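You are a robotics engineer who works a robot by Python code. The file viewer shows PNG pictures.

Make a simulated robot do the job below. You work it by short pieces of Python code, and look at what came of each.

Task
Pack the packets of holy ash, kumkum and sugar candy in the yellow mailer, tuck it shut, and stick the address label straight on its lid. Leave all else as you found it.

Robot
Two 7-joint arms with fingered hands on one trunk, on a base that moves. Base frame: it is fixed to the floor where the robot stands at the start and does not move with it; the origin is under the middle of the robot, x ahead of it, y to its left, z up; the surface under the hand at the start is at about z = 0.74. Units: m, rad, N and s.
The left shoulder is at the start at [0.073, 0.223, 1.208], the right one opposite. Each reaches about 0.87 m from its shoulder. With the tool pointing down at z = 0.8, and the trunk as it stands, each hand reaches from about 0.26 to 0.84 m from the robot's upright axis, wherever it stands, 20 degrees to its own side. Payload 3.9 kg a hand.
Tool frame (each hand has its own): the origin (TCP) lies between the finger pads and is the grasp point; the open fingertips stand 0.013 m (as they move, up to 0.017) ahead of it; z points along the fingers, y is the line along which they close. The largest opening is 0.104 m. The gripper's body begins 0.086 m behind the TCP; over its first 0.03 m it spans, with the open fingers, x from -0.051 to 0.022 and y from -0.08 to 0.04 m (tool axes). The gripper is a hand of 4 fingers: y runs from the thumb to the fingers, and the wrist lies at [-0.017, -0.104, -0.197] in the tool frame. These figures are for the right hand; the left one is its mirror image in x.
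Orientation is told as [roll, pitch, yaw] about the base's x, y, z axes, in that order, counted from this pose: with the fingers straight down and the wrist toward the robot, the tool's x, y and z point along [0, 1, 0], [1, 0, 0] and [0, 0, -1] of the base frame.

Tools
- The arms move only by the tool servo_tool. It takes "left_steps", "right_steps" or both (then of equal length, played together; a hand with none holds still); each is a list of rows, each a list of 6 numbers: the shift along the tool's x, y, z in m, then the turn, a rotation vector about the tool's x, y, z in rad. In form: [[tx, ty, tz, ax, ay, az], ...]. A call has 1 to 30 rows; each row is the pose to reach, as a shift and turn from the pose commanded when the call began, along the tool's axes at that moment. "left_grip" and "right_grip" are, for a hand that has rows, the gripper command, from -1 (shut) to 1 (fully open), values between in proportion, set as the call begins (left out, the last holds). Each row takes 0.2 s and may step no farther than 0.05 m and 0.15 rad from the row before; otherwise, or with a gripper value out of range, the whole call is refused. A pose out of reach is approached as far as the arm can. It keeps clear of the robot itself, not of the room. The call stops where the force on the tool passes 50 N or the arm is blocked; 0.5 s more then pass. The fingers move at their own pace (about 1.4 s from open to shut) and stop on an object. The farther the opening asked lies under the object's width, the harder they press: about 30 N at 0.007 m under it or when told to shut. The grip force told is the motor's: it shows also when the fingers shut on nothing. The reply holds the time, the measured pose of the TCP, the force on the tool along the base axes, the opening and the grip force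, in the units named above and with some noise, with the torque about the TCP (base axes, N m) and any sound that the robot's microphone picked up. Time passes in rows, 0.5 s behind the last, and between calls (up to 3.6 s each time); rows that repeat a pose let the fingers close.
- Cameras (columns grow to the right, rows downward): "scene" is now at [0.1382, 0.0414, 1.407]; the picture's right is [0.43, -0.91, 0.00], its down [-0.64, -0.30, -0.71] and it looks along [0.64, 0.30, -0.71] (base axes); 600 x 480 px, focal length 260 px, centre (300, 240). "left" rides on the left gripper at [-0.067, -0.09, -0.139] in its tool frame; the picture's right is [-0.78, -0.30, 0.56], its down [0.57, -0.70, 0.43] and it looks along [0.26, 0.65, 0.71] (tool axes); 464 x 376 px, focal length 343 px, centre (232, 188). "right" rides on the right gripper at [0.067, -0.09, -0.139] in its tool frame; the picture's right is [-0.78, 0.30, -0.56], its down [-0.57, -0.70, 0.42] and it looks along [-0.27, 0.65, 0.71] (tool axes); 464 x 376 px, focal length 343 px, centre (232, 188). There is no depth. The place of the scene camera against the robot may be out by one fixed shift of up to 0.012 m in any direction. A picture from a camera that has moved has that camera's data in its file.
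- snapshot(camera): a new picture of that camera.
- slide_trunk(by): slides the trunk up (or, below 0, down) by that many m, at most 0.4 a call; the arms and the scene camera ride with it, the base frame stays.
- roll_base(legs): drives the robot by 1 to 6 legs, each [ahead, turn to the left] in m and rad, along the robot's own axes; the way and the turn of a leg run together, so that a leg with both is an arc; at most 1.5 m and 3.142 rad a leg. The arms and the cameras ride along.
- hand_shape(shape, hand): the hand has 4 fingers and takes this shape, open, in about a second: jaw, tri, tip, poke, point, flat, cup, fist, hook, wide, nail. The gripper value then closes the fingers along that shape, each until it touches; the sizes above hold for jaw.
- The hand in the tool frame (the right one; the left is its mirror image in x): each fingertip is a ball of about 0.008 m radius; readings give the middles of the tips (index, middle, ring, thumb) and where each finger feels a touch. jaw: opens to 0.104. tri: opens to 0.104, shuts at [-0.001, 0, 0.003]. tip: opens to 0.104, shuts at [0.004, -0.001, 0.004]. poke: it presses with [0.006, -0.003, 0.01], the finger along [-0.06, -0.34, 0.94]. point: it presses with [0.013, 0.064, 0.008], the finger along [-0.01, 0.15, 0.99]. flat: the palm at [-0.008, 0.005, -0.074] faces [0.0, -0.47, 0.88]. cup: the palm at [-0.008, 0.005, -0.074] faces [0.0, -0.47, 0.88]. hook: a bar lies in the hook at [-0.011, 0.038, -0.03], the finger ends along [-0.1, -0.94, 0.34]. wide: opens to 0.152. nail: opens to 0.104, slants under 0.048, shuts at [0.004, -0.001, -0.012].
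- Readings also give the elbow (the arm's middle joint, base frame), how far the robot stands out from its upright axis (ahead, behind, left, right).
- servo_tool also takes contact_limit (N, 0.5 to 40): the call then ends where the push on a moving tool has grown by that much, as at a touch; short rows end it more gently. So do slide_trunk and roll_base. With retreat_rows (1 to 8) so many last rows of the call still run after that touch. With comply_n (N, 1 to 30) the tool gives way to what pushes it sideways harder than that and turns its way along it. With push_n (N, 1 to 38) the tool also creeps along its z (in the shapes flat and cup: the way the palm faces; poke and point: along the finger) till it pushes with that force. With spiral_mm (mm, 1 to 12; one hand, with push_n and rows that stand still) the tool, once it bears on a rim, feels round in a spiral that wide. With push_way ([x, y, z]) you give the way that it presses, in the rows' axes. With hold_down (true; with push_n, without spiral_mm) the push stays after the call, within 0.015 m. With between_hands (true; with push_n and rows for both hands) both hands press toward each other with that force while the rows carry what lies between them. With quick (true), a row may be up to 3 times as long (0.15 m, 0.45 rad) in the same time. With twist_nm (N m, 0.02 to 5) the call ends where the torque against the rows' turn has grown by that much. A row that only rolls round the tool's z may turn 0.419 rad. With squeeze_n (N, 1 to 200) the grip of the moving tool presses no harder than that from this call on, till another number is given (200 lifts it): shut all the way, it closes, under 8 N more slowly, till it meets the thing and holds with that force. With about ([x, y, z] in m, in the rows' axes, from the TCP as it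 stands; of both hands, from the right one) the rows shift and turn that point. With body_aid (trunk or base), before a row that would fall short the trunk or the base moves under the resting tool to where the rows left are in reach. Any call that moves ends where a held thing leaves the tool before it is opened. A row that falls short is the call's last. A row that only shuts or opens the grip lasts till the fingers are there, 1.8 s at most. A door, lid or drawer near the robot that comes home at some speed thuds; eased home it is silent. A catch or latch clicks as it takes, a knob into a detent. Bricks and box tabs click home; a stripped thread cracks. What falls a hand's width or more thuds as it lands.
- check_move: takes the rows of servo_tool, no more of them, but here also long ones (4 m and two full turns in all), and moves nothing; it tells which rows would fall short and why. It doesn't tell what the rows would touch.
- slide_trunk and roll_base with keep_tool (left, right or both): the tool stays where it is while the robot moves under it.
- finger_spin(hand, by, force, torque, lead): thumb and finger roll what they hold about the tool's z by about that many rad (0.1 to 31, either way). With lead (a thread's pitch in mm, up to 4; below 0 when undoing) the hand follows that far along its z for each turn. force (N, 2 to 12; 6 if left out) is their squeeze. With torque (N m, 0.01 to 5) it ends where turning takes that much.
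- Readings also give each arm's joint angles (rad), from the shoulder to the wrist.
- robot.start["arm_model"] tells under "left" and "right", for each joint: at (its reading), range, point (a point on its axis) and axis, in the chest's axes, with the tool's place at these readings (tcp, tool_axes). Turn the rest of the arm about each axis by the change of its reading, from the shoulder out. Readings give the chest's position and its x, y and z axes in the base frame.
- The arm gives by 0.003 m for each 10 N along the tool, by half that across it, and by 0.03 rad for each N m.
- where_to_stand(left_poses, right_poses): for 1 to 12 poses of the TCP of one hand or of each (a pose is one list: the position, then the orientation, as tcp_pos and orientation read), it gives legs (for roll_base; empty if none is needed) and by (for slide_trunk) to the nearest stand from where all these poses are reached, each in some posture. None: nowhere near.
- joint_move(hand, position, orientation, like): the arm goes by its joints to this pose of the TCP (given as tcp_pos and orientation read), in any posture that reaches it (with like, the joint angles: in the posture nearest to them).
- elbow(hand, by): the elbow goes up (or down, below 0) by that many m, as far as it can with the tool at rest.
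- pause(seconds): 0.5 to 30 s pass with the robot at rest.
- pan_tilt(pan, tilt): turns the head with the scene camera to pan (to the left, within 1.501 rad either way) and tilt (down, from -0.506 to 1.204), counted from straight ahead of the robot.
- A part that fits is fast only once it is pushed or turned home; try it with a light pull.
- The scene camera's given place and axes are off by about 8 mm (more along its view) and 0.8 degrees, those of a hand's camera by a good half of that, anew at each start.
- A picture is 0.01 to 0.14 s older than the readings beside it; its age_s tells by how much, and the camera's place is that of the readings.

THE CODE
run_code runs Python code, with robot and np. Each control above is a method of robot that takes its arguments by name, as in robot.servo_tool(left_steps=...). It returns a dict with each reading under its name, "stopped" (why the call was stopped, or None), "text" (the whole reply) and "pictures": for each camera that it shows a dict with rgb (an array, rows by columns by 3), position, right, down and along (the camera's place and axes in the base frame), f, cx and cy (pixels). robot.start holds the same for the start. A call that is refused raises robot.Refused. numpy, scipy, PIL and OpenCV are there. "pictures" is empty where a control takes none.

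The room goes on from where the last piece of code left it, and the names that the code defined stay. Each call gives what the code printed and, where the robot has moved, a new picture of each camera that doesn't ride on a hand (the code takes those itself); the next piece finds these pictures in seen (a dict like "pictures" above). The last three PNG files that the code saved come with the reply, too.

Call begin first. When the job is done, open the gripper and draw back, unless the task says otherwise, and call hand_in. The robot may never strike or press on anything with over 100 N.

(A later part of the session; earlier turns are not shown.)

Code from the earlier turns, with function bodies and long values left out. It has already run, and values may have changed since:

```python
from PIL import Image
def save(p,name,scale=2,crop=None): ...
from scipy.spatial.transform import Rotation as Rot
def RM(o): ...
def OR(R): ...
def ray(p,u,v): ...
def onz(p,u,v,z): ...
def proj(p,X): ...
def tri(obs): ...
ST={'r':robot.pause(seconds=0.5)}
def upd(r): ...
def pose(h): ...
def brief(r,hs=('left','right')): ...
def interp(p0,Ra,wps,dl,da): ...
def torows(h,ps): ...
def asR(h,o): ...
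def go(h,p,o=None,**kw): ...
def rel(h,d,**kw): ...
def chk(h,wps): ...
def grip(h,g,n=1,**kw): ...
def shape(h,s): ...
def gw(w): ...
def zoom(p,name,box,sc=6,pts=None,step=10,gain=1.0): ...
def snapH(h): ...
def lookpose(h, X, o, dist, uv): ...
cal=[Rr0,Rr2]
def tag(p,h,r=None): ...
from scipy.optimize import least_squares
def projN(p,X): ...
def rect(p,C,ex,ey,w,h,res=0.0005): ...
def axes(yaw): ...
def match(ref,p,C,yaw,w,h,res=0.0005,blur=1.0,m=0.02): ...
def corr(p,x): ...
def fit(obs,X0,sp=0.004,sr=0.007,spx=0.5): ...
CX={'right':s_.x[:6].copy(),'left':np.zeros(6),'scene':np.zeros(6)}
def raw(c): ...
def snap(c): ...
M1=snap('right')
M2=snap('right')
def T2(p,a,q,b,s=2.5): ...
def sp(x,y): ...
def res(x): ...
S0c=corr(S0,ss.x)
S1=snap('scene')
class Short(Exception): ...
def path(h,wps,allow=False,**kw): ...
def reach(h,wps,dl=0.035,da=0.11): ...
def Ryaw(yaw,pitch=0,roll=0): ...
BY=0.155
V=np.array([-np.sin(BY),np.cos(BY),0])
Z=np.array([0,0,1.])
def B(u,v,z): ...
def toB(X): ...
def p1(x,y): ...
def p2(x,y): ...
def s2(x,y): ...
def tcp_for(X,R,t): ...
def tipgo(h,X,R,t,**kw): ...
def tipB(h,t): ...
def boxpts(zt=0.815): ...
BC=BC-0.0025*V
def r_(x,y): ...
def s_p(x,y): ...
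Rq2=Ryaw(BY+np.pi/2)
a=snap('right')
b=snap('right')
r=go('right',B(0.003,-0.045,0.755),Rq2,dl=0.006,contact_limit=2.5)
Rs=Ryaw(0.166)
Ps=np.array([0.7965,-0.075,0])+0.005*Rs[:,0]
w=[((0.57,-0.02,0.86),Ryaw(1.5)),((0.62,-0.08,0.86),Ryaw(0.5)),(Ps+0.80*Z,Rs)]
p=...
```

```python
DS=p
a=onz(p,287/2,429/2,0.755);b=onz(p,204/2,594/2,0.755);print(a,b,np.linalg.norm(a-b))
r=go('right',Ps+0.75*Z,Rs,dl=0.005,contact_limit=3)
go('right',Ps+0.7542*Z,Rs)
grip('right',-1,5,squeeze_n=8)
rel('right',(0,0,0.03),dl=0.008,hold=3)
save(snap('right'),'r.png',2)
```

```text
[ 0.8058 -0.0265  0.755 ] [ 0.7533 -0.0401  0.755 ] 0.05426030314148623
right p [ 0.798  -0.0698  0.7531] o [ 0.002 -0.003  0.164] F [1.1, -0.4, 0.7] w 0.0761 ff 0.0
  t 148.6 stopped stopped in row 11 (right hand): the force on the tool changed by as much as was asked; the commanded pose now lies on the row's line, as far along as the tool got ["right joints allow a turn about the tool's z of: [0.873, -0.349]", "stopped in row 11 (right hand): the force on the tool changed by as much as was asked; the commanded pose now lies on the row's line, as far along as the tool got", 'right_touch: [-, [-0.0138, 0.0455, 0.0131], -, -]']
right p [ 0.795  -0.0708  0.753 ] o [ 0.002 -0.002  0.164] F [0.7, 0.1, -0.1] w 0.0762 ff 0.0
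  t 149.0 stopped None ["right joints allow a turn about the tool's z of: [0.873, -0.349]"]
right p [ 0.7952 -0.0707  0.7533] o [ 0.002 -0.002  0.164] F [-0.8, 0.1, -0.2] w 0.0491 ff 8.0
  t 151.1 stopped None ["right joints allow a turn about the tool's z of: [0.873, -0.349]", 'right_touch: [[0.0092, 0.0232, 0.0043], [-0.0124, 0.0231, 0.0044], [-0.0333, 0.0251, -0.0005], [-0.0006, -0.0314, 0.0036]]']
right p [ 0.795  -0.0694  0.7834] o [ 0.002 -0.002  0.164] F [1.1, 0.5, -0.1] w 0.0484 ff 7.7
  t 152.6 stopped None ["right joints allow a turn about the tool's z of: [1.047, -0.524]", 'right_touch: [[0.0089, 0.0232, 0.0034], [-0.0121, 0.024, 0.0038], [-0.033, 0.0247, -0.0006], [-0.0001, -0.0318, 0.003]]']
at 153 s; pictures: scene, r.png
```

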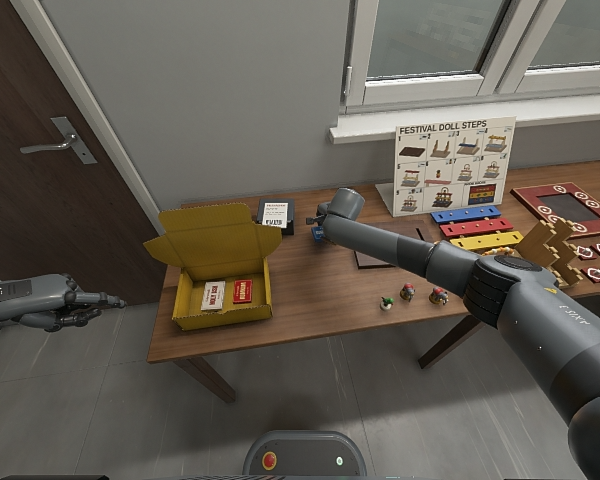

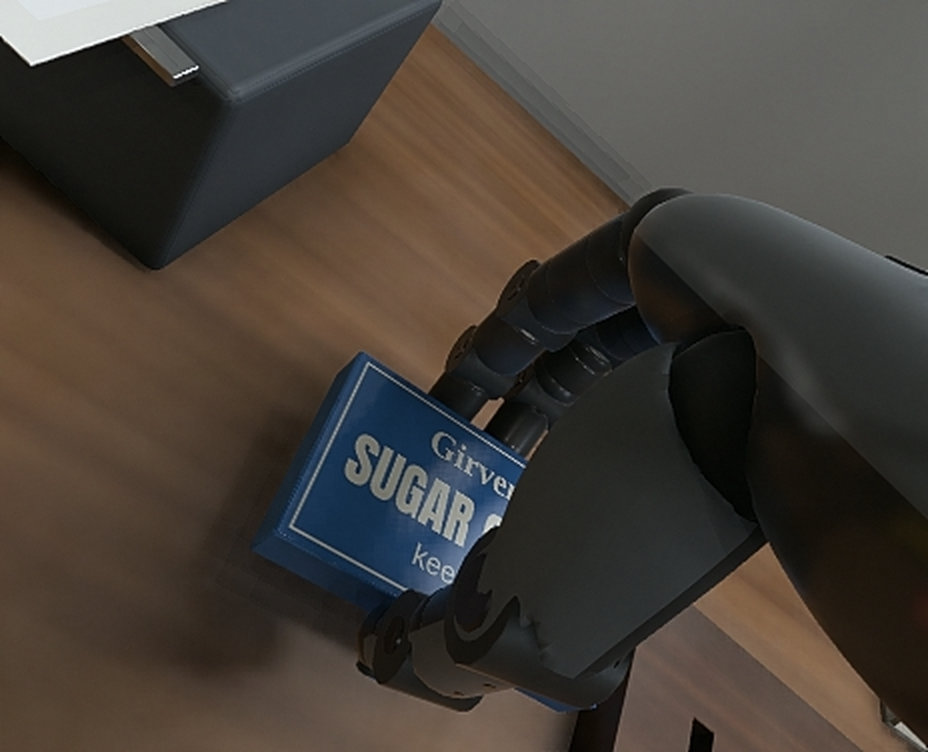

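```python
w=[((0.62,-0.07,0.785),Ryaw(0.3)),((0.57,-0.04,0.785),Ryaw(1.0)),((0.565,-0.02,0.84),Rq2),(B(0.005,-0.04,0.84),Rq2),(B(0.005,0.038,0.82),Rq2)]
if reach('right',w+[(B(0.005,0.038,0.766),Rq2)]):
    path('right',w,dl=0.025,da=0.09)
    r=go('right',B(0.005,0.038,0.765),Rq2,dl=0.005,contact_limit=2)
save(snap('right'),'r.png',2);save(snap('left'),'l.png',2)
```

```text
right every row is in reach
right p [0.5731 0.253  0.8194] o [0.003 0.004 1.726] F [-0.6, -0.2, -1.2] w 0.0479 ff 7.8
  t 161.1 stopped None ["right joints allow a turn about the tool's z of: [0.175, -0.349]", 'right_touch: [[0.0094, 0.0232, 0.0045], [-0.0107, 0.0232, 0.0036], [-0.0315, 0.0249, 0.0014], [0.001, -0.0325, 0.0031]]']
right p [0.5779 0.2508 0.7697] o [-0.007 -0.004  1.727] F [0.5, 0.4, -1.2] w 0.0481 ff 8.4
  t 164.0 stopped stopped in row 11 (right hand): the force on the tool changed by as much as was asked; the commanded pose now lies on the row's line, as far along as the tool got ["right joints allow a turn about the tool's z of: [0.175, 0.0]", "stopped in row 11 (right hand): the force on the tool changed by as much as was asked; the commanded pose now lies on the row's line, as far along as the tool got", 'right_touch: [[0.0091, 0.0231, 0.0036], [-0.011, 0.0234, 0.0041], [-0.033, 0.0251, 0.0006], [0.0, -0.0318, 0.0026]]']
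at 164 s; pictures: scene, r.png, l.png
```

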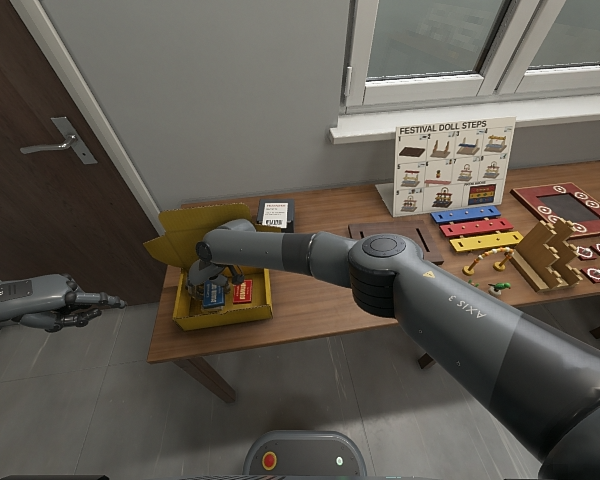

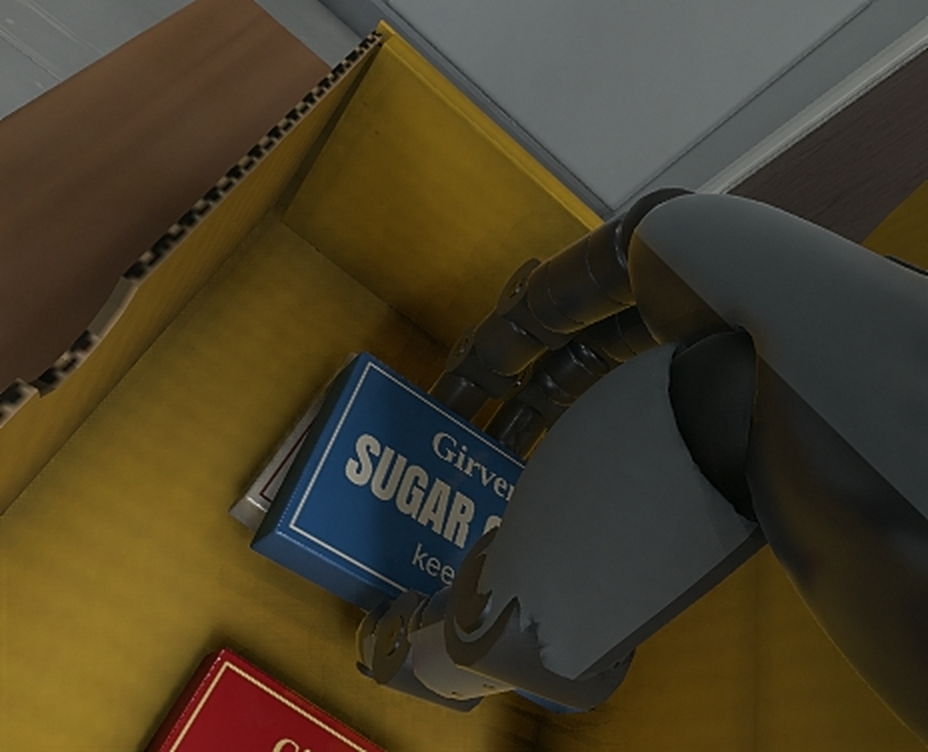

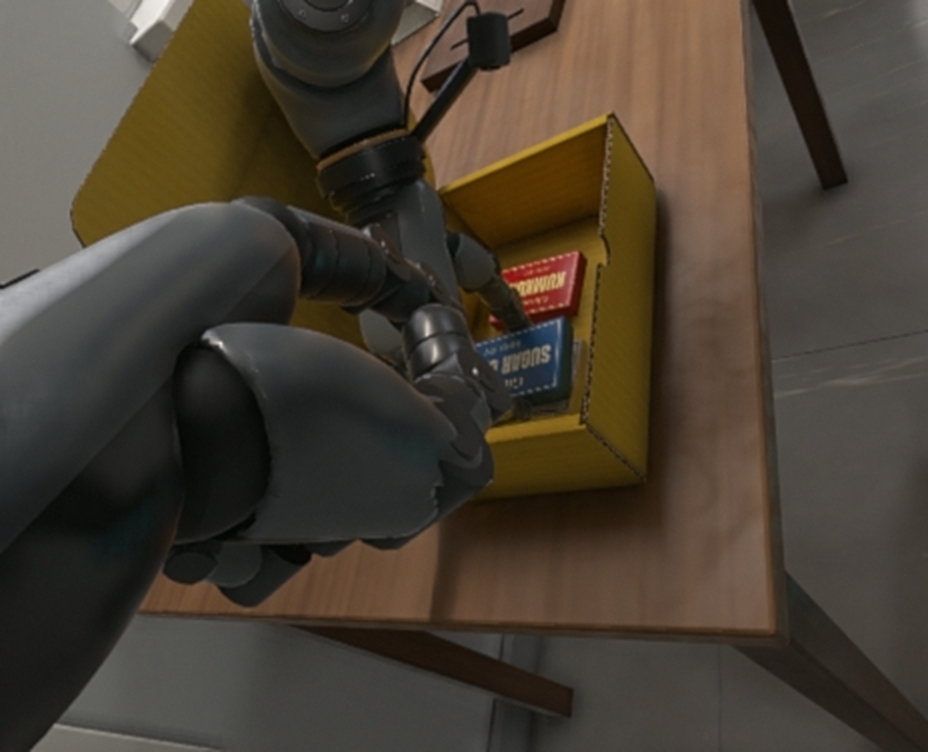

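```python
rel('right',(0,0,-0.002))
grip('right',gw(0.068),3)
path('right',[(B(0.0,0.036,0.80),Rq2),(B(-0.015,0.0,0.86),Rq2),((0.52,0.0,0.92),Ryaw(1.3))],dl=0.025)
go('right',(0.50,-0.06,1.0),Ryaw(0.9,-0.15),hold=2)
W1=snap('right');save(W1,'r.png',2.5)
W2=snap('left');save(W2,'l.png',2.5)
W3=snap('scene');zoom(W3,'s.png',(130,190,340,350),6,pts=boxpts(0.811))
```

```text
right p [0.578  0.2509 0.7693] o [-0.008 -0.004  1.723] F [-0.9, -1.2, 1.6] w 0.0481 ff 8.7
  t 164.4 stopped None ["right joints allow a turn about the tool's z of: [0.175, 0.0]", 'right_touch: [[0.009, 0.023, 0.0036], [-0.0115, 0.0244, 0.0042], [-0.0328, 0.0244, 0.0011], [-0.0001, -0.032, 0.0034]]']
right p [0.5769 0.2507 0.7667] o [-0.006 -0.005  1.724] F [-0.1, -1.0, -0.1] w 0.0677 ff 0.1
  t 166.1 stopped None ["right joints allow a turn about the tool's z of: [0.175, 0.0]", 'right_touch: [-, [-0.0112, 0.0678, -0.0376], -, -]']
right p [0.5208 0.001  0.9203] o [-0.002 -0.005  1.303] F [-0.8, 0.4, -0.1] w 0.0678 ff 0.0
  t 169.4 stopped None ["right joints allow a turn about the tool's z of: [2.443, -3.316]"]
right p [ 0.5007 -0.0587  1.0013] o [ 0.002 -0.14   0.898] F [0.4, -0.2, 1.0] w 0.0678 ff 0.0
  t 171.4 stopped None ["right joints allow a turn about the tool's z of: [0.0, -0.175]"]
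at 171 s; pictures: scene, r.png, l.png, s.png
```

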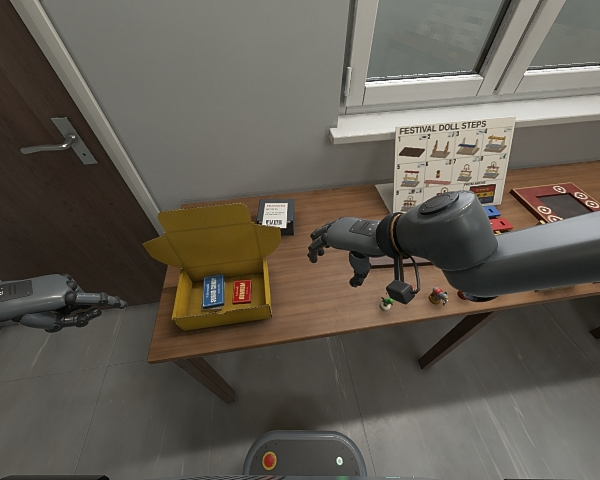

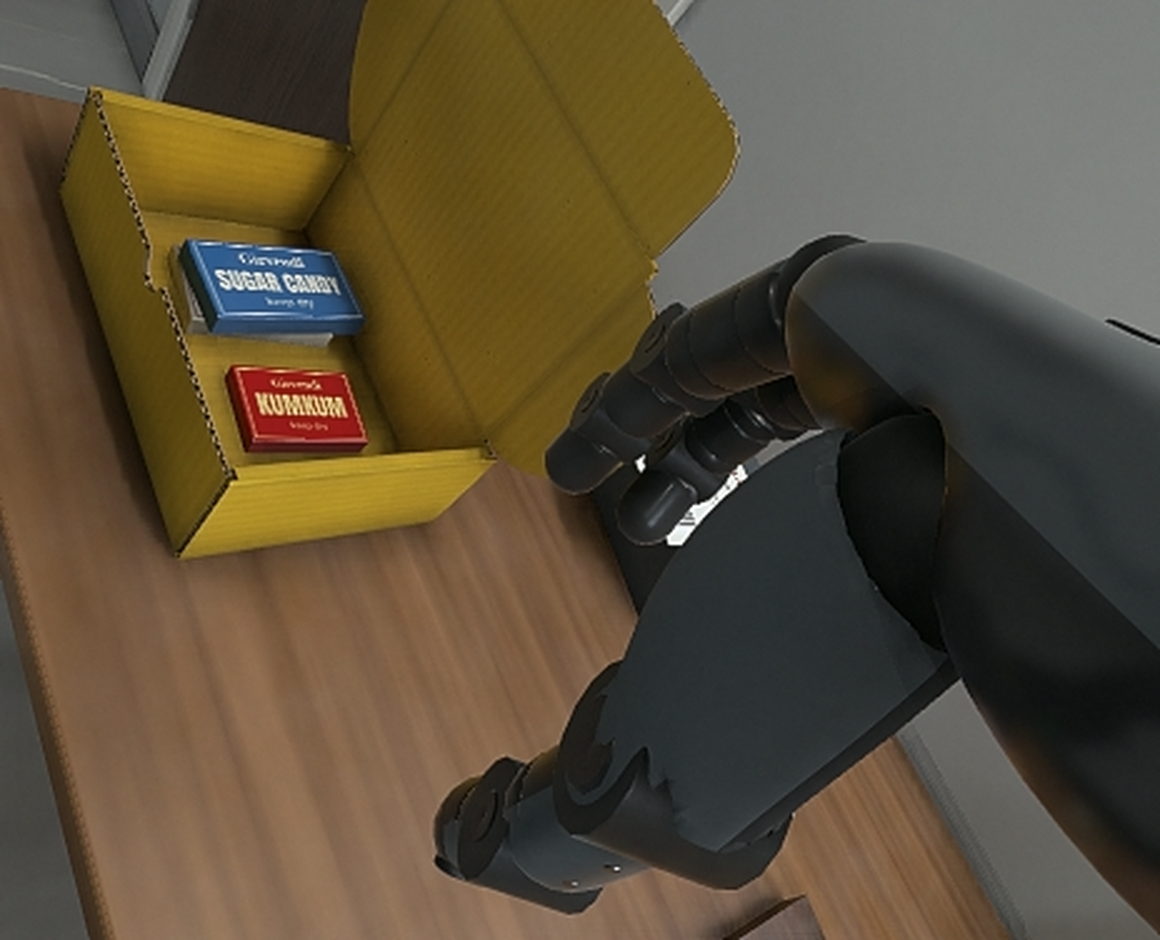

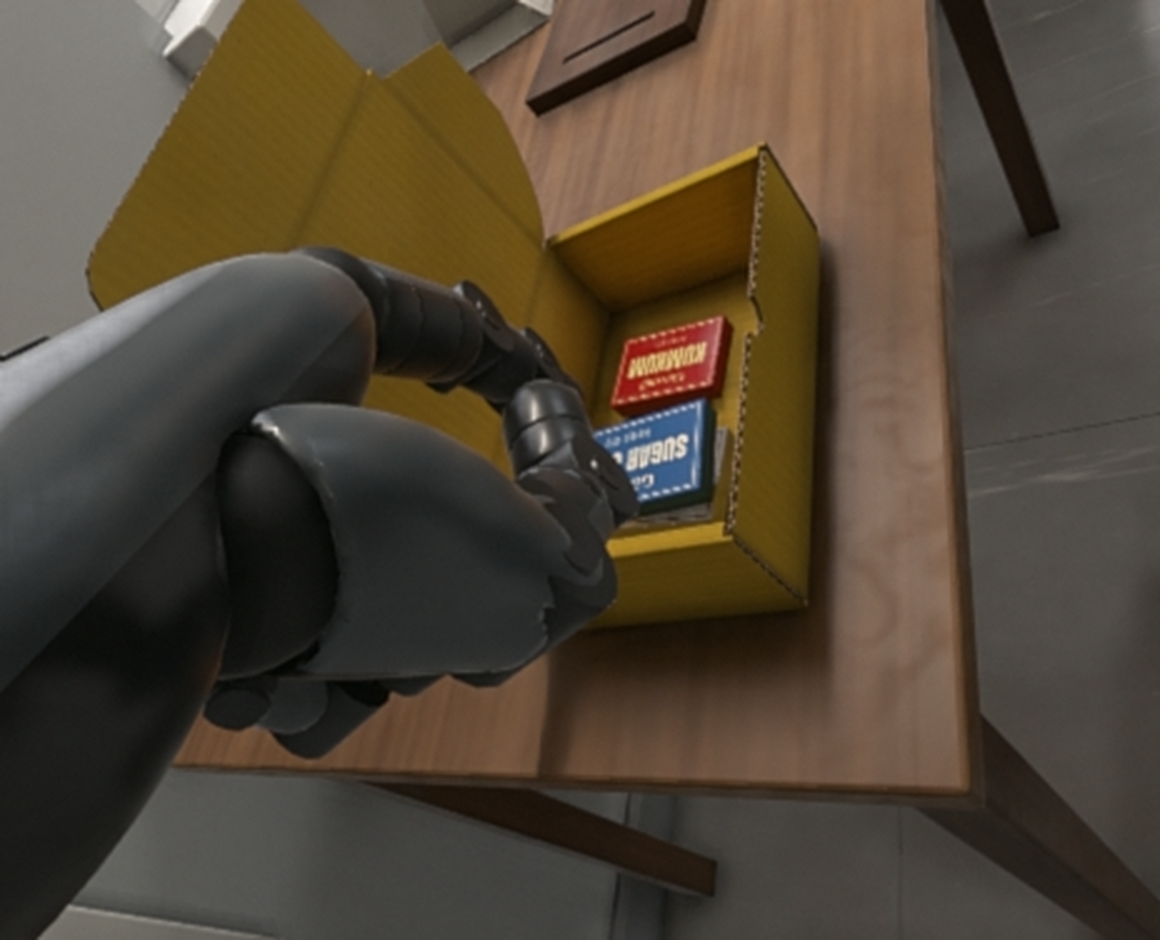

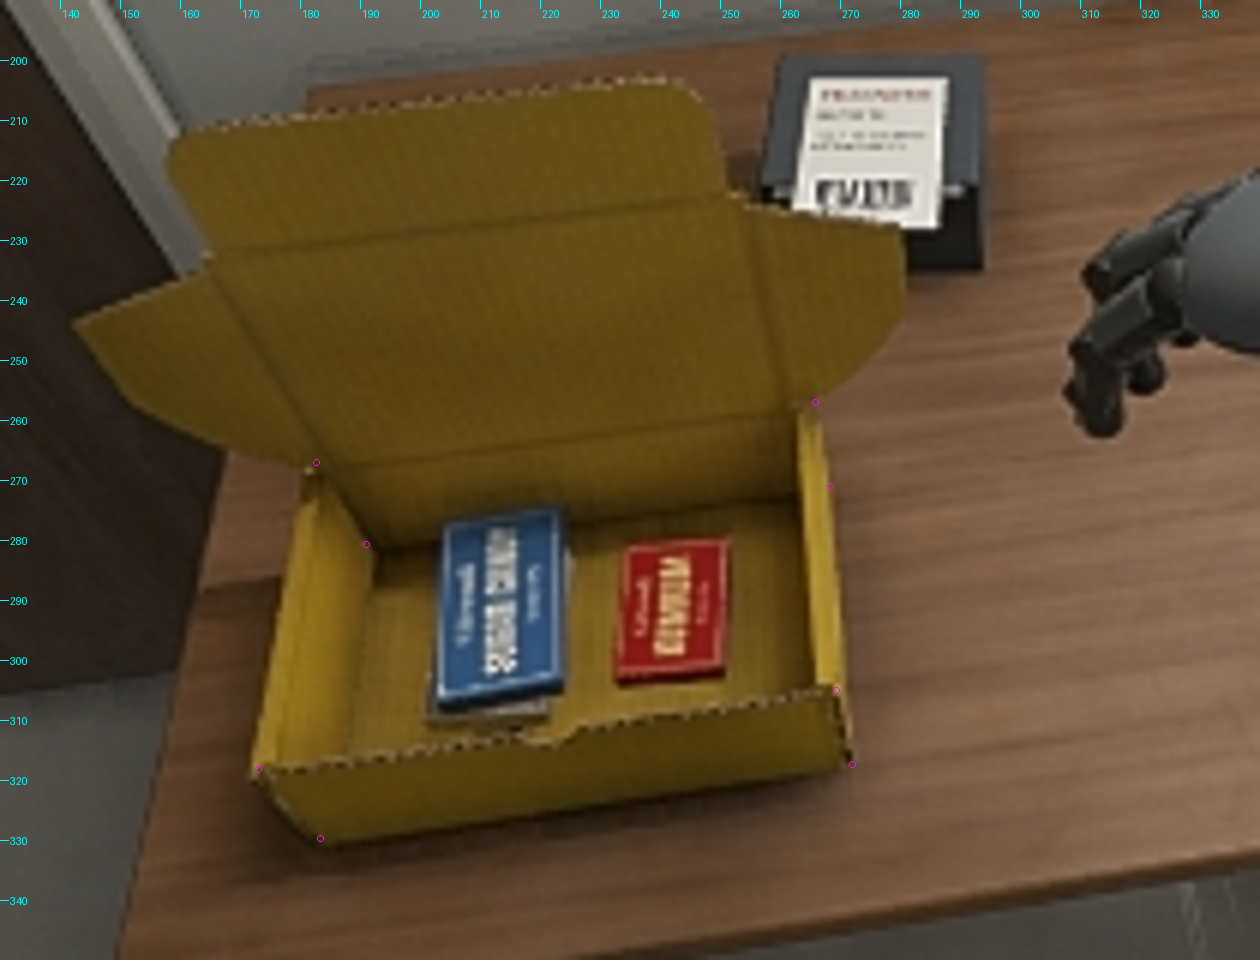

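```python
BC=BC+0.002*V
print(ST['r']['right_joint angles'],ST['r']['left_joint angles'])
def s0(x,y): return (S0c,150+x/7,170+y/7)
def s1(x,y): return (S1,70+x/5,190+y/5)
def s3(x,y): return (W3,130+x/6,190+y/6)
def w1(x,y): return (W1,x/2.5,y/2.5)
def w2(x,y): return (W2,x/2.5,y/2.5)
def m1(x,y): return (M1,x/2.5,y/2.5)
def m2(x,y): return (M2,x/2.5,y/2.5)
c3=corr(cal[4],CX['right'])
for n,o in [('wingR tip',[s0(924,256),s1(1026,466),m1(686,296),(c3,353/1.5,164/1.5)]),('wingR mid',[s0(931,342),s1(1036,527),m1(650,332),m2(572,416),(c3,309/1.5,219/1.5)]),('wingL tip',[s0(38,346),s1(195,581),s3(72,322)]),('wingL mid',[s0(93,440),s1(263,637),s3(128,400)]),('lidR',[s0(750,207),s1(858,451),m1(630,173),m2(623,208),w1(657,266)]),('lidL',[s0(180,270),s1(322,526),s3(203,258)]),('wingR root',[s0(762,226),s1(873,461),m1(624,190),m2(614,225)]),('flap topR',[s0(668,71),s1(775,364),m1(657,0),w1(715,88)]),('hingeR',[s0(798,467),m1(474,335),m2(466,368),w1(478,436)]),('hingeL',[s0(302,524),m1(160,80),m2(360,72),w1(354,155)])]:
    X,e=tri(o);print(n,toB(X),np.abs(e).max())
```

```text
[2.173, 1.403, -2.546, 2.515, 0.18, -0.269, 1.555] [-0.445, 0.614, 0.709, 2.323, 1.545, -1.655, -0.808]
wingR tip [ 0.0718 -0.1675  0.9293] 1.4
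wingR mid [ 0.0681 -0.1694  0.8882] 6.1
wingL tip [0.0653 0.165  0.9343] 0.7
wingL mid [0.0652 0.1654 0.8828] 0.7
lidR [ 0.0711 -0.1042  0.96  ] 1.3
lidL [0.0638 0.1022 0.9642] 0.8
wingR root [ 0.0691 -0.1076  0.9527] 0.6
flap topR [ 0.0636 -0.0776  1.0283] 8.1
hingeR [ 0.0697 -0.1024  0.8148] 1.5
hingeL [0.0682 0.1062 0.8184] 1.4
at 171 s; pictures: none, as the robot has not moved
```

```python
robot.pan_tilt(pan=1.45,tilt=0.75); a=raw('scene')
robot.pan_tilt(pan=-1.45,tilt=0.75); b=raw('scene')
upd(robot.pan_tilt(pan=0.0,tilt=0.85))
Image.fromarray(np.hstack([a['rgb'],b['rgb']])).save('s.png'); FA,FB=a,b
```

```text
at 178 s; pictures: scene, s.png
```

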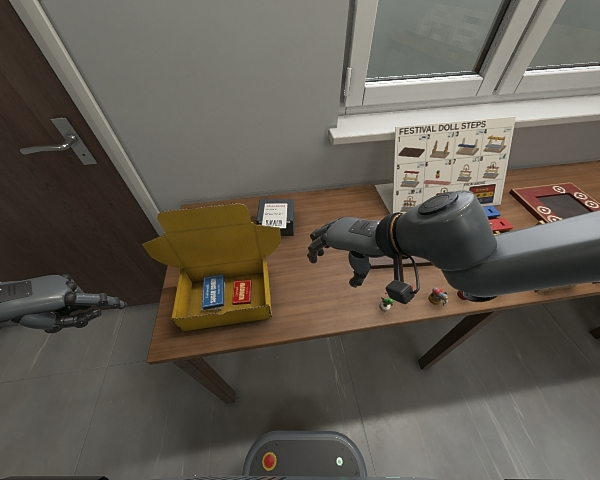

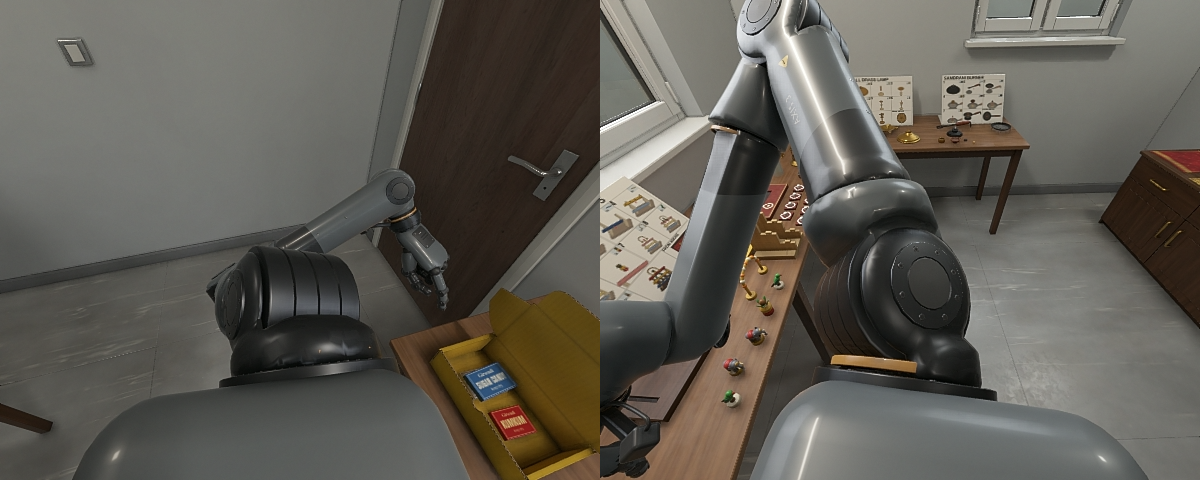

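```python
print('leg',onz(FA,48,428,0),'wall',onz(FA,0,292,0),onz(FA,250,245,0),onz(FA,375,240,0),'cab',onz(FB,500,222,0),onz(FB,600,330,0))
robot.pan_tilt(pan=1.5,tilt=0.3); a=raw('scene')
robot.pan_tilt(pan=1.5,tilt=1.2); b=raw('scene')
upd(robot.pan_tilt(pan=0.0,tilt=0.85))
Image.fromarray(np.hstack([a['rgb'],b['rgb']])).save('s.png')
print(ST['r']['stands out'],ST['r']['left_elbow'],ST['r']['right_elbow'])
```

```text
leg [-0.9415  0.5054 -0.    ] wall [-1.6813  1.333   0.    ] [-0.0683  1.5833  0.    ] [0.9148 1.5227 0.    ] cab [-1.3486 -2.0233  0.    ] [-1.4904 -1.0445  0.    ]
[0.49, 0.235, 0.555, 0.513] [0.048, 0.3989, 0.9973] [0.3018, -0.4319, 1.3687]
at 184 s; pictures: scene, s.png
```

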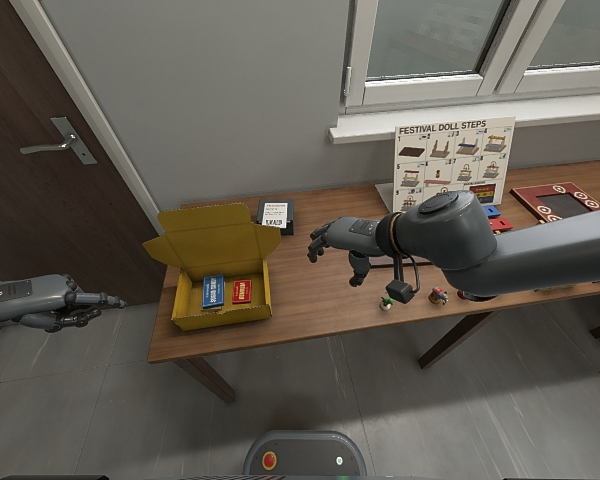

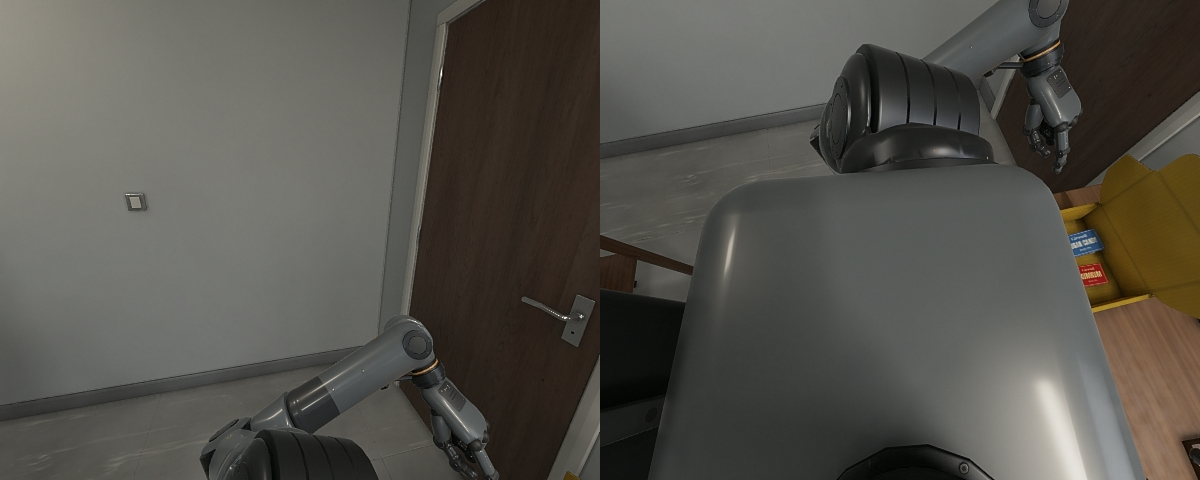

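```python
r=upd(robot.elbow(hand='right',by=-0.3)); print(r['right_joint angles'],r['right_elbow']); brief(r)
r=upd(robot.roll_base(legs=[[-0.2,0],[0,0.7],[0.22,0],[0,-0.545]])); brief(r); print(r['robot x, y, heading'])
```

```text
[2.171, 1.403, -2.545, 2.515, 0.18, -0.269, 1.555] [0.3018, -0.4319, 1.3687]
left p [0.4182 0.401  0.9486] o [ 0.004 -0.095 -0.904] F [-0.3, 0.5, 0.2] w 0.0961 ff 0.1
right p [ 0.501  -0.0601  0.9998] o [ 0.002 -0.14   0.898] F [0.6, 0.9, -0.3] w 0.0678 ff 0.0
  t 184.4 stopped None ['right hand out of reach, approached as far as the arm can: row 1']
left p [0.3171 0.5922 0.9487] o [ 0.003 -0.094 -0.739] F [-0.6, 0.1, -0.5] w 0.0961 ff 0.0
right p [0.473  0.1513 0.9994] o [ 0.002 -0.139  1.063] F [0.1, -0.4, -0.2] w 0.0678 ff 0.1
  t 191.0 stopped None []
[0.0513, 0.1436, 0.167]
at 191 s; pictures: scene
```

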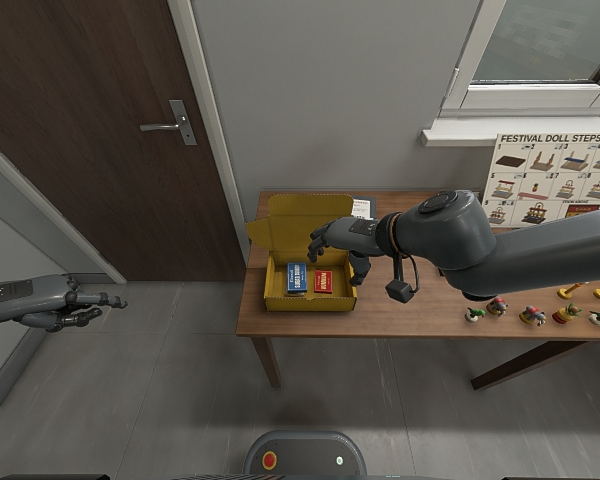

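```python
AM=robot.start['arm_model']
def chest():
    r=ST['r']; return np.array(r['chest position']),np.array(r['chest axes']).T
def fk(h,q,ch=None):
    m=AM[h]; R=np.eye(3);t=np.zeros(3);pts=[]
    for i in range(7):
        a=np.array(m['axis'][i]);a=a/np.linalg.norm(a);p=np.array(m['point'][i])
        pts.append(R@p+t)
        Ri=Rot.from_rotvec(a*(q[i]-m['at'][i])).as_matrix()
        t=t+R@(p-Ri@p);R=R@Ri
    c,C=ch or chest()
    return c+C@(R@np.array(m['tcp'])+t),C@R@np.array(m['tool_axes']).T,np.array([c+C@p for p in pts])
for h in('left','right'):
    p,R,_=fk(h,ST['r'][h+'_joint angles']);print(p-pose(h)[0],np.abs(R-pose(h)[1]).max())
def ik(h,P,R,q0,ch=None,wq=0.01):
    lo,hi=np.array(AM[h]['range']).T; q0=np.clip(q0,lo+0.02,hi-0.02)
    def res(q):
        p,Q,_=fk(h,q,ch)
        lim=np.maximum(0,0.3-np.minimum(q-lo,hi-q))
        return np.r_[(p-P)*5,Rot.from_matrix(Q.T@R).as_rotvec(),wq*(q-q0),0.05*lim]
    s=least_squares(res,q0,bounds=(lo,hi),max_nfev=60)
    return s.x,np.linalg.norm(s.fun[:6]),np.minimum(s.x-lo,hi-s.x).min()
def iks(h,P,R,n=12,ch=None):
    lo,hi=np.array(AM[h]['range']).T;out=[];rng=np.random.default_rng(0)
    for k in range(n):
        q,e,mg=ik(h,np.array(P),R,lo+(hi-lo)*rng.uniform(0.2,0.8,7),ch,wq=0.002)
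        if e<0.01: out.append((mg,q))
    out.sort(key=lambda x:-x[0])
    for mg,q in out[:6]: print(round(mg,2),np.round(q,2),'elbow',np.round(fk(h,q,ch)[2][3],2))
    return out
RR=Ryaw(BY+np.pi/2,-0.6);tipR=np.array([0.013,0.0635,0])
Pt=tcp_for(B(0.03,-0.25,0.93),RR,tipR);print(Pt)
o=iks('right',Pt,RR)
```

```text
[-0.0009  0.0017 -0.    ] 0.001973414088782044
[-0.0005  0.0022  0.0012] 0.0009691388075955543
[ 0.6652 -0.0766  0.8941]
0.41 [ 1.13  1.03 -2.07  0.74  0.36  1.6   0.8 ] elbow [ 0.41 -0.22  1.16]
0.36 [ 0.84  0.97 -1.3   0.59 -0.23  1.64  1.  ] elbow [ 0.39 -0.22  1.11]
0.36 [ 0.84  0.97 -1.28  0.59 -0.24  1.65  1.  ] elbow [ 0.39 -0.22  1.11]
0.29 [ 0.67  0.86 -0.31  0.86  2.16 -1.71 -1.65] elbow [ 0.37 -0.22  1.08]
0.29 [ 0.75  0.87 -0.86  0.51 -0.6   1.72  1.08] elbow [ 0.38 -0.21  1.09]
0.29 [ 1.32  0.87 -2.28  0.52 -2.57 -1.71 -2.15] elbow [ 0.44 -0.17  1.18]
at 191 s; pictures: none, as the robot has not moved
```

```python
w=[((0.50,0.05,0.99),Ryaw(0.9,-0.14)),((0.50,-0.15,1.02),Ryaw(0.5,-0.3))]
if reach('right',w): r=path('right',w)
print(ST['r']['right_joint angles'],ST['r']['right_elbow'])
o=iks('right',np.array([0.50,-0.15,1.02]),Ryaw(0.5,-0.3))
```

```text
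right right hand would fall short: row 1, 2, 3, 4, 5 (row 1: joint 3, 4 at its end (1 is at the shoulder); short by 0.045 m and 0.07 rad; another posture of the arm reaches the last pose; with body_aid the robot looks for a place from which the rows are in reach)
[2.168, 1.403, -2.541, 2.513, 0.182, -0.271, 1.553] [0.34, -0.2498, 1.3683]
0.3 [-0.84  1.01  0.75  2.21 -1.48  0.8   2.67] elbow [ 0.04 -0.33  1.13]
0.29 [-0.58  0.74  0.73  2.23 -1.68  1.1   2.67] elbow [ 0.06 -0.29  1.04]
0.25 [ 2.22  0.26  2.28  2.27 -1.15 -1.61 -2.36] elbow [0.4  0.02 1.39]
0.03 [ 1.45  2.54 -2.1   2.37 -0.6   0.26  1.94] elbow [ 0.06 -0.31  1.3 ]
0.03 [ 1.46  2.54 -2.1   2.37 -0.6   0.26  1.94] elbow [ 0.06 -0.31  1.3 ]
0.03 [ 1.46  2.54 -2.1   2.37 -0.62  0.27  1.95] elbow [ 0.06 -0.31  1.3 ]
at 191 s; pictures: scene
```

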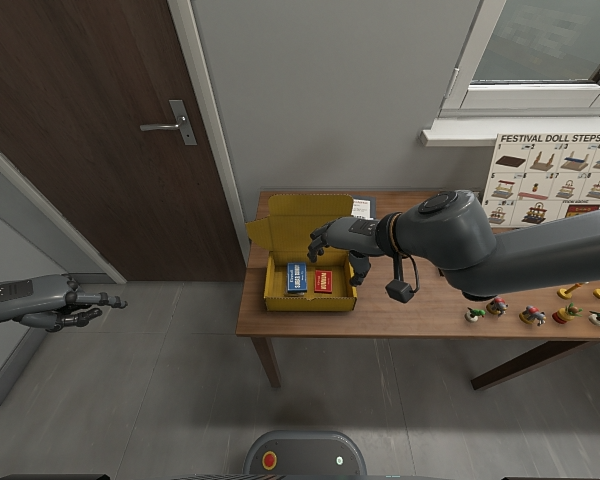

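```python
q0=np.array(ST['r']['right_joint angles'])
for P,R in [((0.52,-0.05,1.0),Ryaw(0.9,-0.14)),((0.52,-0.08,1.0),Ryaw(0.6,-0.1))]:
    q,e,mg=ik('right',np.array(P),R,np.array([0.6,0.8,-0.8,1.9,0.9,-1.2,0.3]));print(q,e,mg)
    for t in np.linspace(0,1,7):
        p,Q,pts_=fk('right',q0+(q-q0)*t);print('  ',np.round(p,2),np.round(pts_[3],2),np.round(pts_[5],2))
```

```text
[-0.1682  0.7244  0.2955  2.4843  1.2032 -1.4569 -0.2119] 0.0007527637872743792 0.02894703754749761
   [0.47 0.15 1.  ] [ 0.34 -0.25  1.37] [0.42 0.03 1.18]
   [0.46 0.21 1.  ] [ 0.39 -0.23  1.32] [0.41 0.08 1.17]
   [0.45 0.26 1.01] [ 0.41 -0.23  1.25] [0.4  0.12 1.18]
   [0.46 0.27 1.05] [ 0.4  -0.23  1.16] [0.41 0.12 1.2 ]
   [0.5  0.22 1.06] [ 0.36 -0.24  1.08] [0.44 0.07 1.22]
   [0.54 0.11 1.05] [ 0.28 -0.26  1.02] [ 0.47 -0.03  1.21]
   [ 0.52 -0.05  1.  ] [ 0.17 -0.26  1.  ] [ 0.45 -0.16  1.18]
[-0.9234  1.5299  0.6849  2.5133  1.2211 -0.6777  0.3729] 0.008813899195693087 4.440892098500626e-16
   [0.47 0.15 1.  ] [ 0.34 -0.25  1.37] [0.42 0.03 1.18]
   [0.46 0.2  1.  ] [ 0.36 -0.27  1.3 ] [0.43 0.05 1.17]
   [0.48 0.2  1.01] [ 0.35 -0.29  1.24] [0.44 0.04 1.16]
   [0.51 0.16 1.02] [ 0.3  -0.32  1.19] [ 0.45 -0.    1.16]
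   [0.53 0.09 1.01] [ 0.24 -0.34  1.17] [ 0.45 -0.06  1.16]
   [ 0.54 -0.    1.  ] [ 0.18 -0.35  1.19] [ 0.44 -0.12  1.16]
   [ 0.52 -0.08  1.  ] [ 0.14 -0.36  1.23] [ 0.43 -0.16  1.19]
at 191 s; pictures: none, as the robot has not moved
```

```python
r=upd(robot.roll_base(legs=[[-0.15,0]]))
P,R=np.array((0.42,-0.17,0.98)),Ryaw(0.9,-0.2)
q,e,mg=ik('right',P,R,np.array([0.3,0.6,-0.4,2.0,0.9,-1.2,0.0]));print(q,e,mg)
r=upd(robot.joint_move(hand='right',position=list(P),orientation=list(map(float,OR(R))),like=list(map(float,q))));brief(r);print(r['right_joint angles'],r['right_elbow'])
```

```text
[-0.1117  0.6739  0.4692  2.1778  1.3425 -1.5009 -0.5327] 0.00016237587806664536 0.33551985910878956
left p [0.1686 0.5688 0.9483] o [ 0.005 -0.094 -0.739] F [-0.2, -1.2, -0.4] w 0.0961 ff 0.1
right p [ 0.4201 -0.1687  0.9807] o [ 0.    -0.204  0.905] F [0.6, 0.2, -0.1] w 0.0678 ff 0.1
  t 197.9 stopped None []
[-0.155, 0.733, 0.466, 2.182, 1.393, -1.442, -0.529] [0.0243, -0.297, 0.9986]
at 198 s; pictures: scene
```

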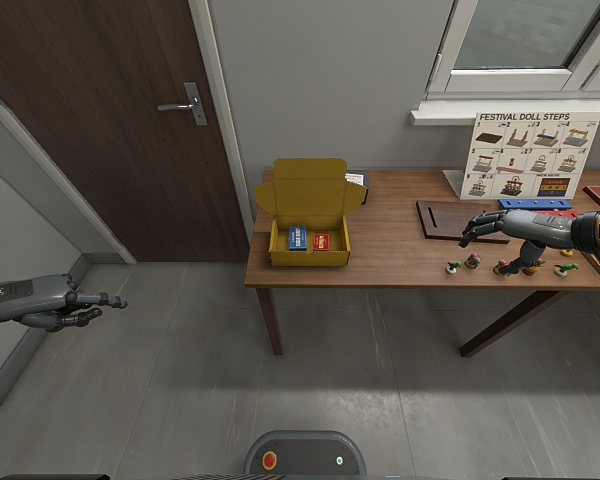

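```python
r=upd(robot.roll_base(legs=[[0.19,0]]));brief(r);print(r['robot x, y, heading'])
shape('right','point')
upd(robot.pan_tilt(pan=0.0,tilt=0.85))
KB=B(0.012,-0.048,0.757)
calL=[W2['raw']]
lp=[]
for o,dist,uv in [((0,0,-0.6),0.36,(360,200)),((0,0,0.1),0.40,(380,120)),((0,0.2,-1.2),0.36,(340,300))]:
    P=lookpose('left',KB,o,dist,uv);print(toB(P));lp.append((P,o))
reach('left',lp)
```

```text
left p [0.3558 0.6023 0.9479] o [ 0.005 -0.095 -0.736] F [0.0, 0.5, 0.7] w 0.0961 ff 0.1
right p [ 0.6085 -0.1365  0.9807] o [ 0.    -0.204  0.907] F [-0.3, 0.4, -0.4] w 0.0678 ff 0.0
  t 200.0 stopped None []
[0.0936, 0.1491, 0.169]
right point [[0.0127, 0.066, -0.0023], [-0.011, -0.0081, -0.051], [-0.0301, -0.0105, -0.0564], [0.0217, 0.0342, -0.0283]] 0.0
[-0.0013  0.0601  0.9343]
[-0.1295  0.0942  0.933 ]
[ 0.0168 -0.0696  0.9551]
left left hand would fall short: row 8 (row 8: the arm would meet the robot's body; short by 0.014 m and 0.07 rad; another posture of the arm reaches the last pose; with body_aid the robot looks for a place from which the rows are in reach)
at 203 s; pictures: scene
```

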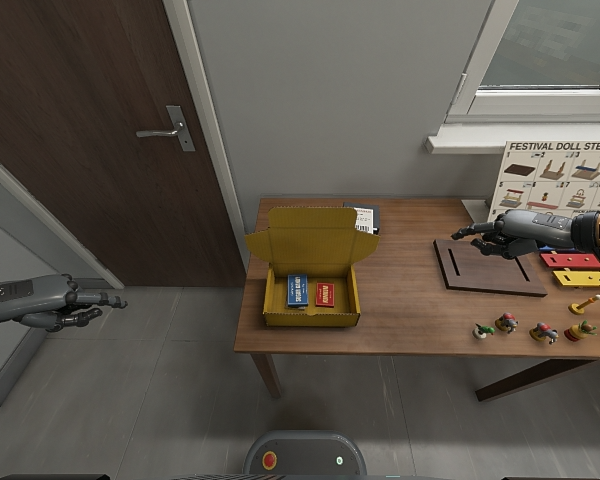

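```python
lp=[(B(-0.05,0.17,0.93),(0,-0.1,-0.45)),(B(-0.04,0.10,0.93),(0,0,-1.25))]
ims=[]
if reach('left',lp):
    for P,o in lp:
        go('left',P,o,hold=2); calL.append(raw('left')); ims.append(calL[-1]['rgb'])
w=[(B(-0.02,-0.22,0.95),Ryaw(1.2,-0.05))]
if reach('right',w): path('right',w,hold=2)
W4=snap('right');ims.append(W4['rgb']);ims.append(W2['rgb'])
Image.fromarray(np.vstack([np.hstack(ims[:2]),np.hstack(ims[2:])])).resize((1392,1128)).save('m.png')
```

```text
left every row is in reach
left p [0.5016 0.3749 0.9314] o [ 0.003 -0.104 -0.451] F [0.6, 0.3, -0.6] w 0.0961 ff 0.1
  t 205.6 stopped None ["left joints allow a turn about the tool's z of: [3.84, -0.873]"]
left p [0.52   0.3101 0.9301] o [-0.009 -0.002 -1.253] F [-0.3, -0.1, 0.4] w 0.0961 ff 0.2
  t 207.7 stopped None ["left joints allow a turn about the tool's z of: [3.142, -2.094]"]
right every row is in reach
right p [ 0.5895 -0.0045  0.9497] o [ 0.001 -0.048  1.202] F [-0.4, -0.5, 0.0] w 0.0961 ff 0.0
  t 209.2 stopped None ["right joints allow a turn about the tool's z of: [2.094, -3.142]"]
at 209 s; pictures: scene, m.png
```

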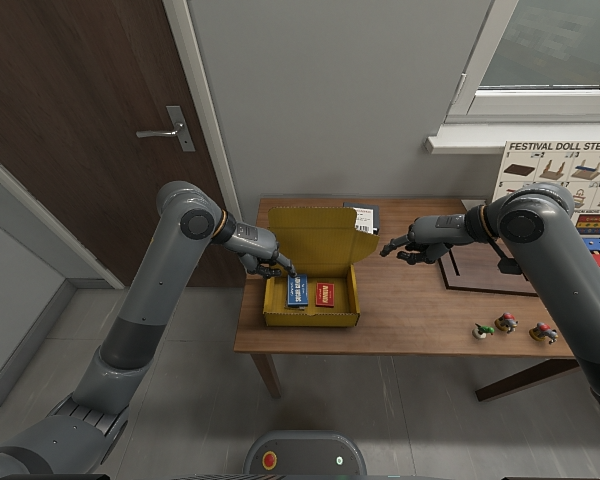

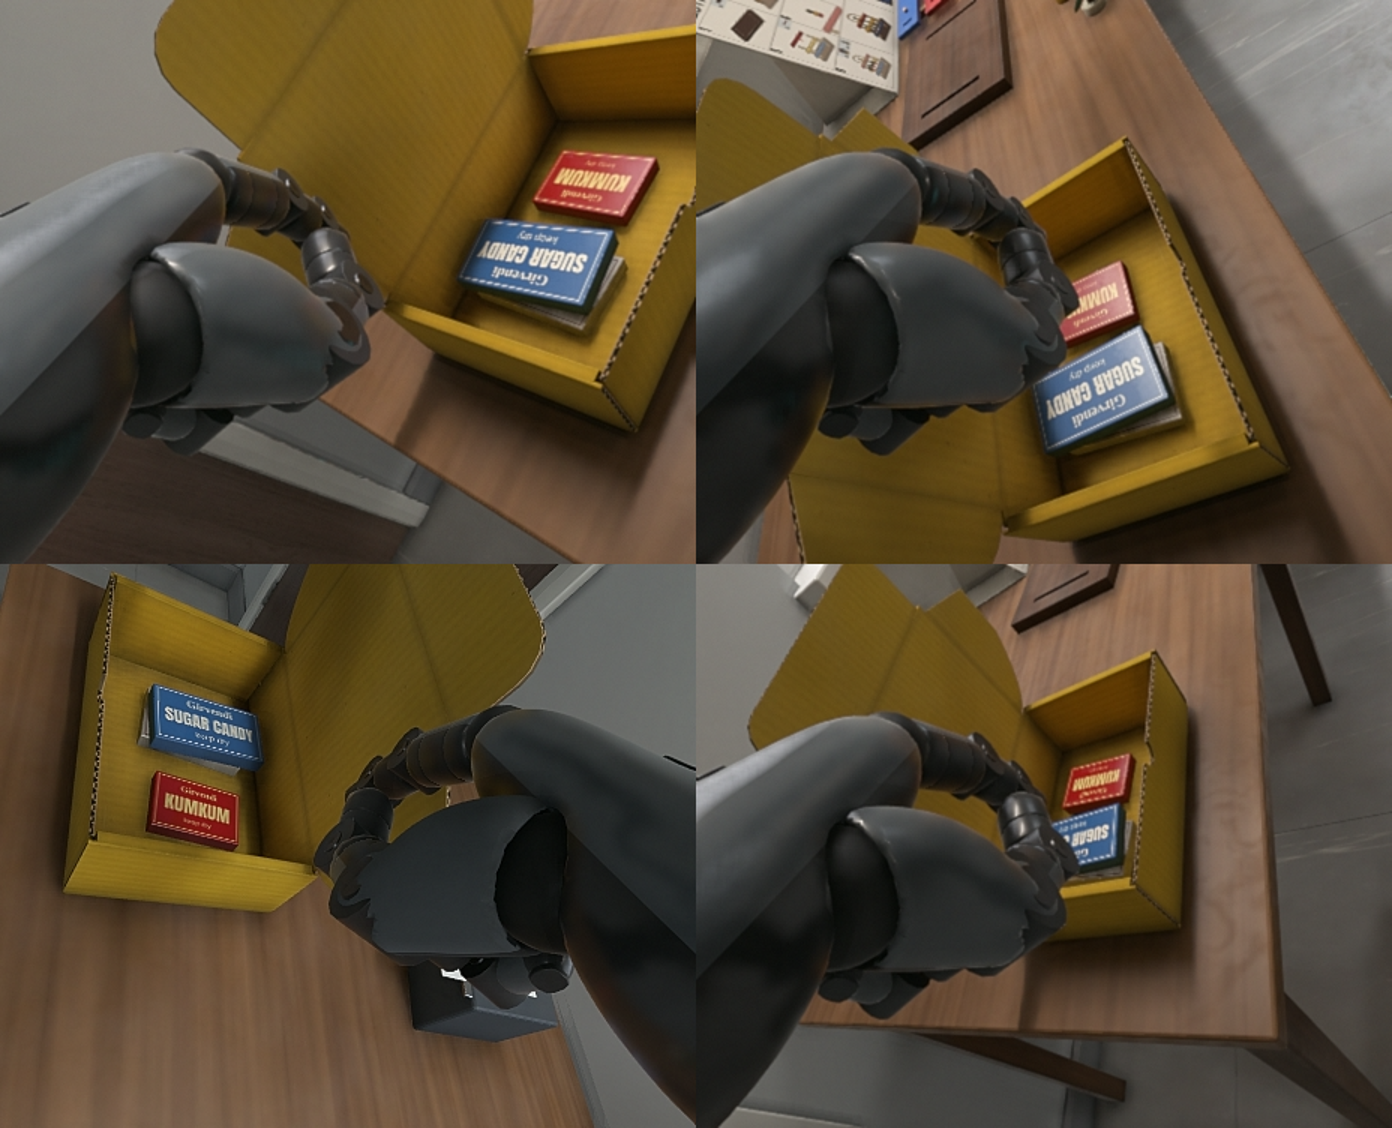

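```python
SB=B(0.017,0.033,0.770)
ob=[]
for p,c in [(W4,'r'),(W1,'r'),(calL[0],'l'),(calL[1],'l')]:
    cc,uv=match(W4,p,KB,BY+np.pi/2,0.062,0.042,m=0.012);print(cc);ob.append((p,c,0,uv))
for p,c in [(W4,'r'),(W1,'r'),(calL[1],'l'),(calL[2],'l')]:
    cc,uv=match(W4,p,SB,BY+np.pi/2,0.08,0.046,m=0.012);print(cc);ob.append((p,c,1,uv))
X0=np.array([[onz(W4,*u,0.757) for u in ob[0][3]],[onz(W4,*u,0.77) for u in ob[4][3]]])
# box corners: (cam, picture, (su,sv,top), px)
cl=[('l',calL[1],(-1,1,1),(603/1.5,381/1.5)),('l',calL[1],(-1,1,0),(636/1.5,432/1.5)),('l',calL[2],(-1,-1,1),((1127-696)/1.5,137/1.5)),('l',calL[2],(-1,1,1),((1253-696)/1.5,441/1.5)),('l',calL[2],(-1,1,0),((1291-696)/1.5,470/1.5)),
('l',calL[0],(-1,-1,1),(765/2.5,143/2.5)),('l',calL[0],(-1,-1,0),(821/2.5,233/2.5)),('l',calL[0],(-1,1,1),(731/2.5,539/2.5)),('l',calL[0],(-1,1,0),(808/2.5,605/2.5)),
('r',W1,(-1,1,1),(89/2.5,87/2.5)),('r',W1,(-1,1,0),(61/2.5,193/2.5)),('r',W1,(-1,-1,1),(231/2.5,480/2.5)),('r',W1,(-1,-1,0),(180/2.5,558/2.5)),('r',W1,(1,-1,1),(497/2.5,460/2.5)),('r',W1,(1,-1,0),(433/2.5,521/2.5)),
('r',W4,(-1,-1,1),(89/1.5,(838-564)/1.5)),('r',W4,(-1,-1,0),(63/1.5,(892-564)/1.5)),('r',W4,(1,-1,0),(272/1.5,(912-564)/1.5)),('r',W4,(1,-1,1),(316/1.5,(874-564)/1.5)),('r',W4,(-1,1,1),(111/1.5,(573-564)/1.5))]
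def corner(b,s):
    u=np.array([np.cos(b[2]),np.sin(b[2]),0]);v=np.array([-u[1],u[0],0])
    return np.array([b[0],b[1],0.7402+s[2]*b[5]])+s[0]*b[3]/2*u+s[1]*b[4]/2*v
def res(x):
    X=x[12:].reshape(-1,4,3);r=[x[:3]/0.004,x[3:6]/0.007]
    for p,c,k,uv in ob: r.append((projN(corr(p,x) if c=='l' else p,X[k])-uv).ravel()/0.8)
    for c,p,s,uv in cl: r.append((proj(corr(p,x) if c=='l' else p,corner(x[6:12],s))-uv)/1.0)
    return np.concatenate(r)
sl=least_squares(res,np.r_[np.zeros(6),BC[0],BC[1],BY,0.15,0.233,0.072,X0.ravel()],x_scale=0.01)
print(sl.x[:12],np.round(sl.fun[6:],1));print([toB(X) for X in sl.x[12:].reshape(2,4,3).mean(1)],BC)
```

```text
0.9992298543464555
0.9637636002541466
0.90748846736187
0.8837388497033005
0.9990507472400869
0.9455619272772364
0.9432030508513979
0.8684883578205024
[-0.0011  0.0033 -0.0018 -0.0011 -0.0067  0.0026  0.5746  0.2134  0.1602
  0.151   0.2315  0.0727] [ 0.5 -0.7  0.6 -0.6  0.7 -0.4  0.7 -0.5 -0.2  0.8 -0.2  0.7 -0.3  0.5
 -0.3  0.5 -0.1  0.1  0.   0.1 -0.1  0.4 -0.2  0.4  0.3 -0.   0.2 -0.
  0.5 -0.2  0.5 -0.1  0.6 -0.6  0.4 -0.5  0.4 -0.6  0.7 -0.7 -0.3  0.8
 -0.6  0.8 -0.4  0.8 -0.2  0.8 -0.2  0.3 -0.1  0.3 -0.1  0.3 -0.1  0.3
  0.2 -0.4 -0.3 -0.3 -0.2 -0.3  0.2 -0.4 -1.7  2.5  0.5  0.1 -1.  -1.
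  2.2 -0.2 -0.2 -1.5 -0.5  0.3 -0.2  0.7 -0.4 -1.6 -0.2  0.2  1.3  2.1
 -0.7  0.7 -0.7  0.8 -1.8  0.9 -0.5 -0.4 -0.9  0.6  0.9  0.   0.1 -0.7
 -0.9 -0.2  1.9 -0.   1.6  0.5]
[array([ 0.0134, -0.0466,  0.7557]), array([0.0175, 0.033 , 0.7708])] [0.5761 0.2155 0.    ]
at 209 s; pictures: none, as the robot has not moved
```

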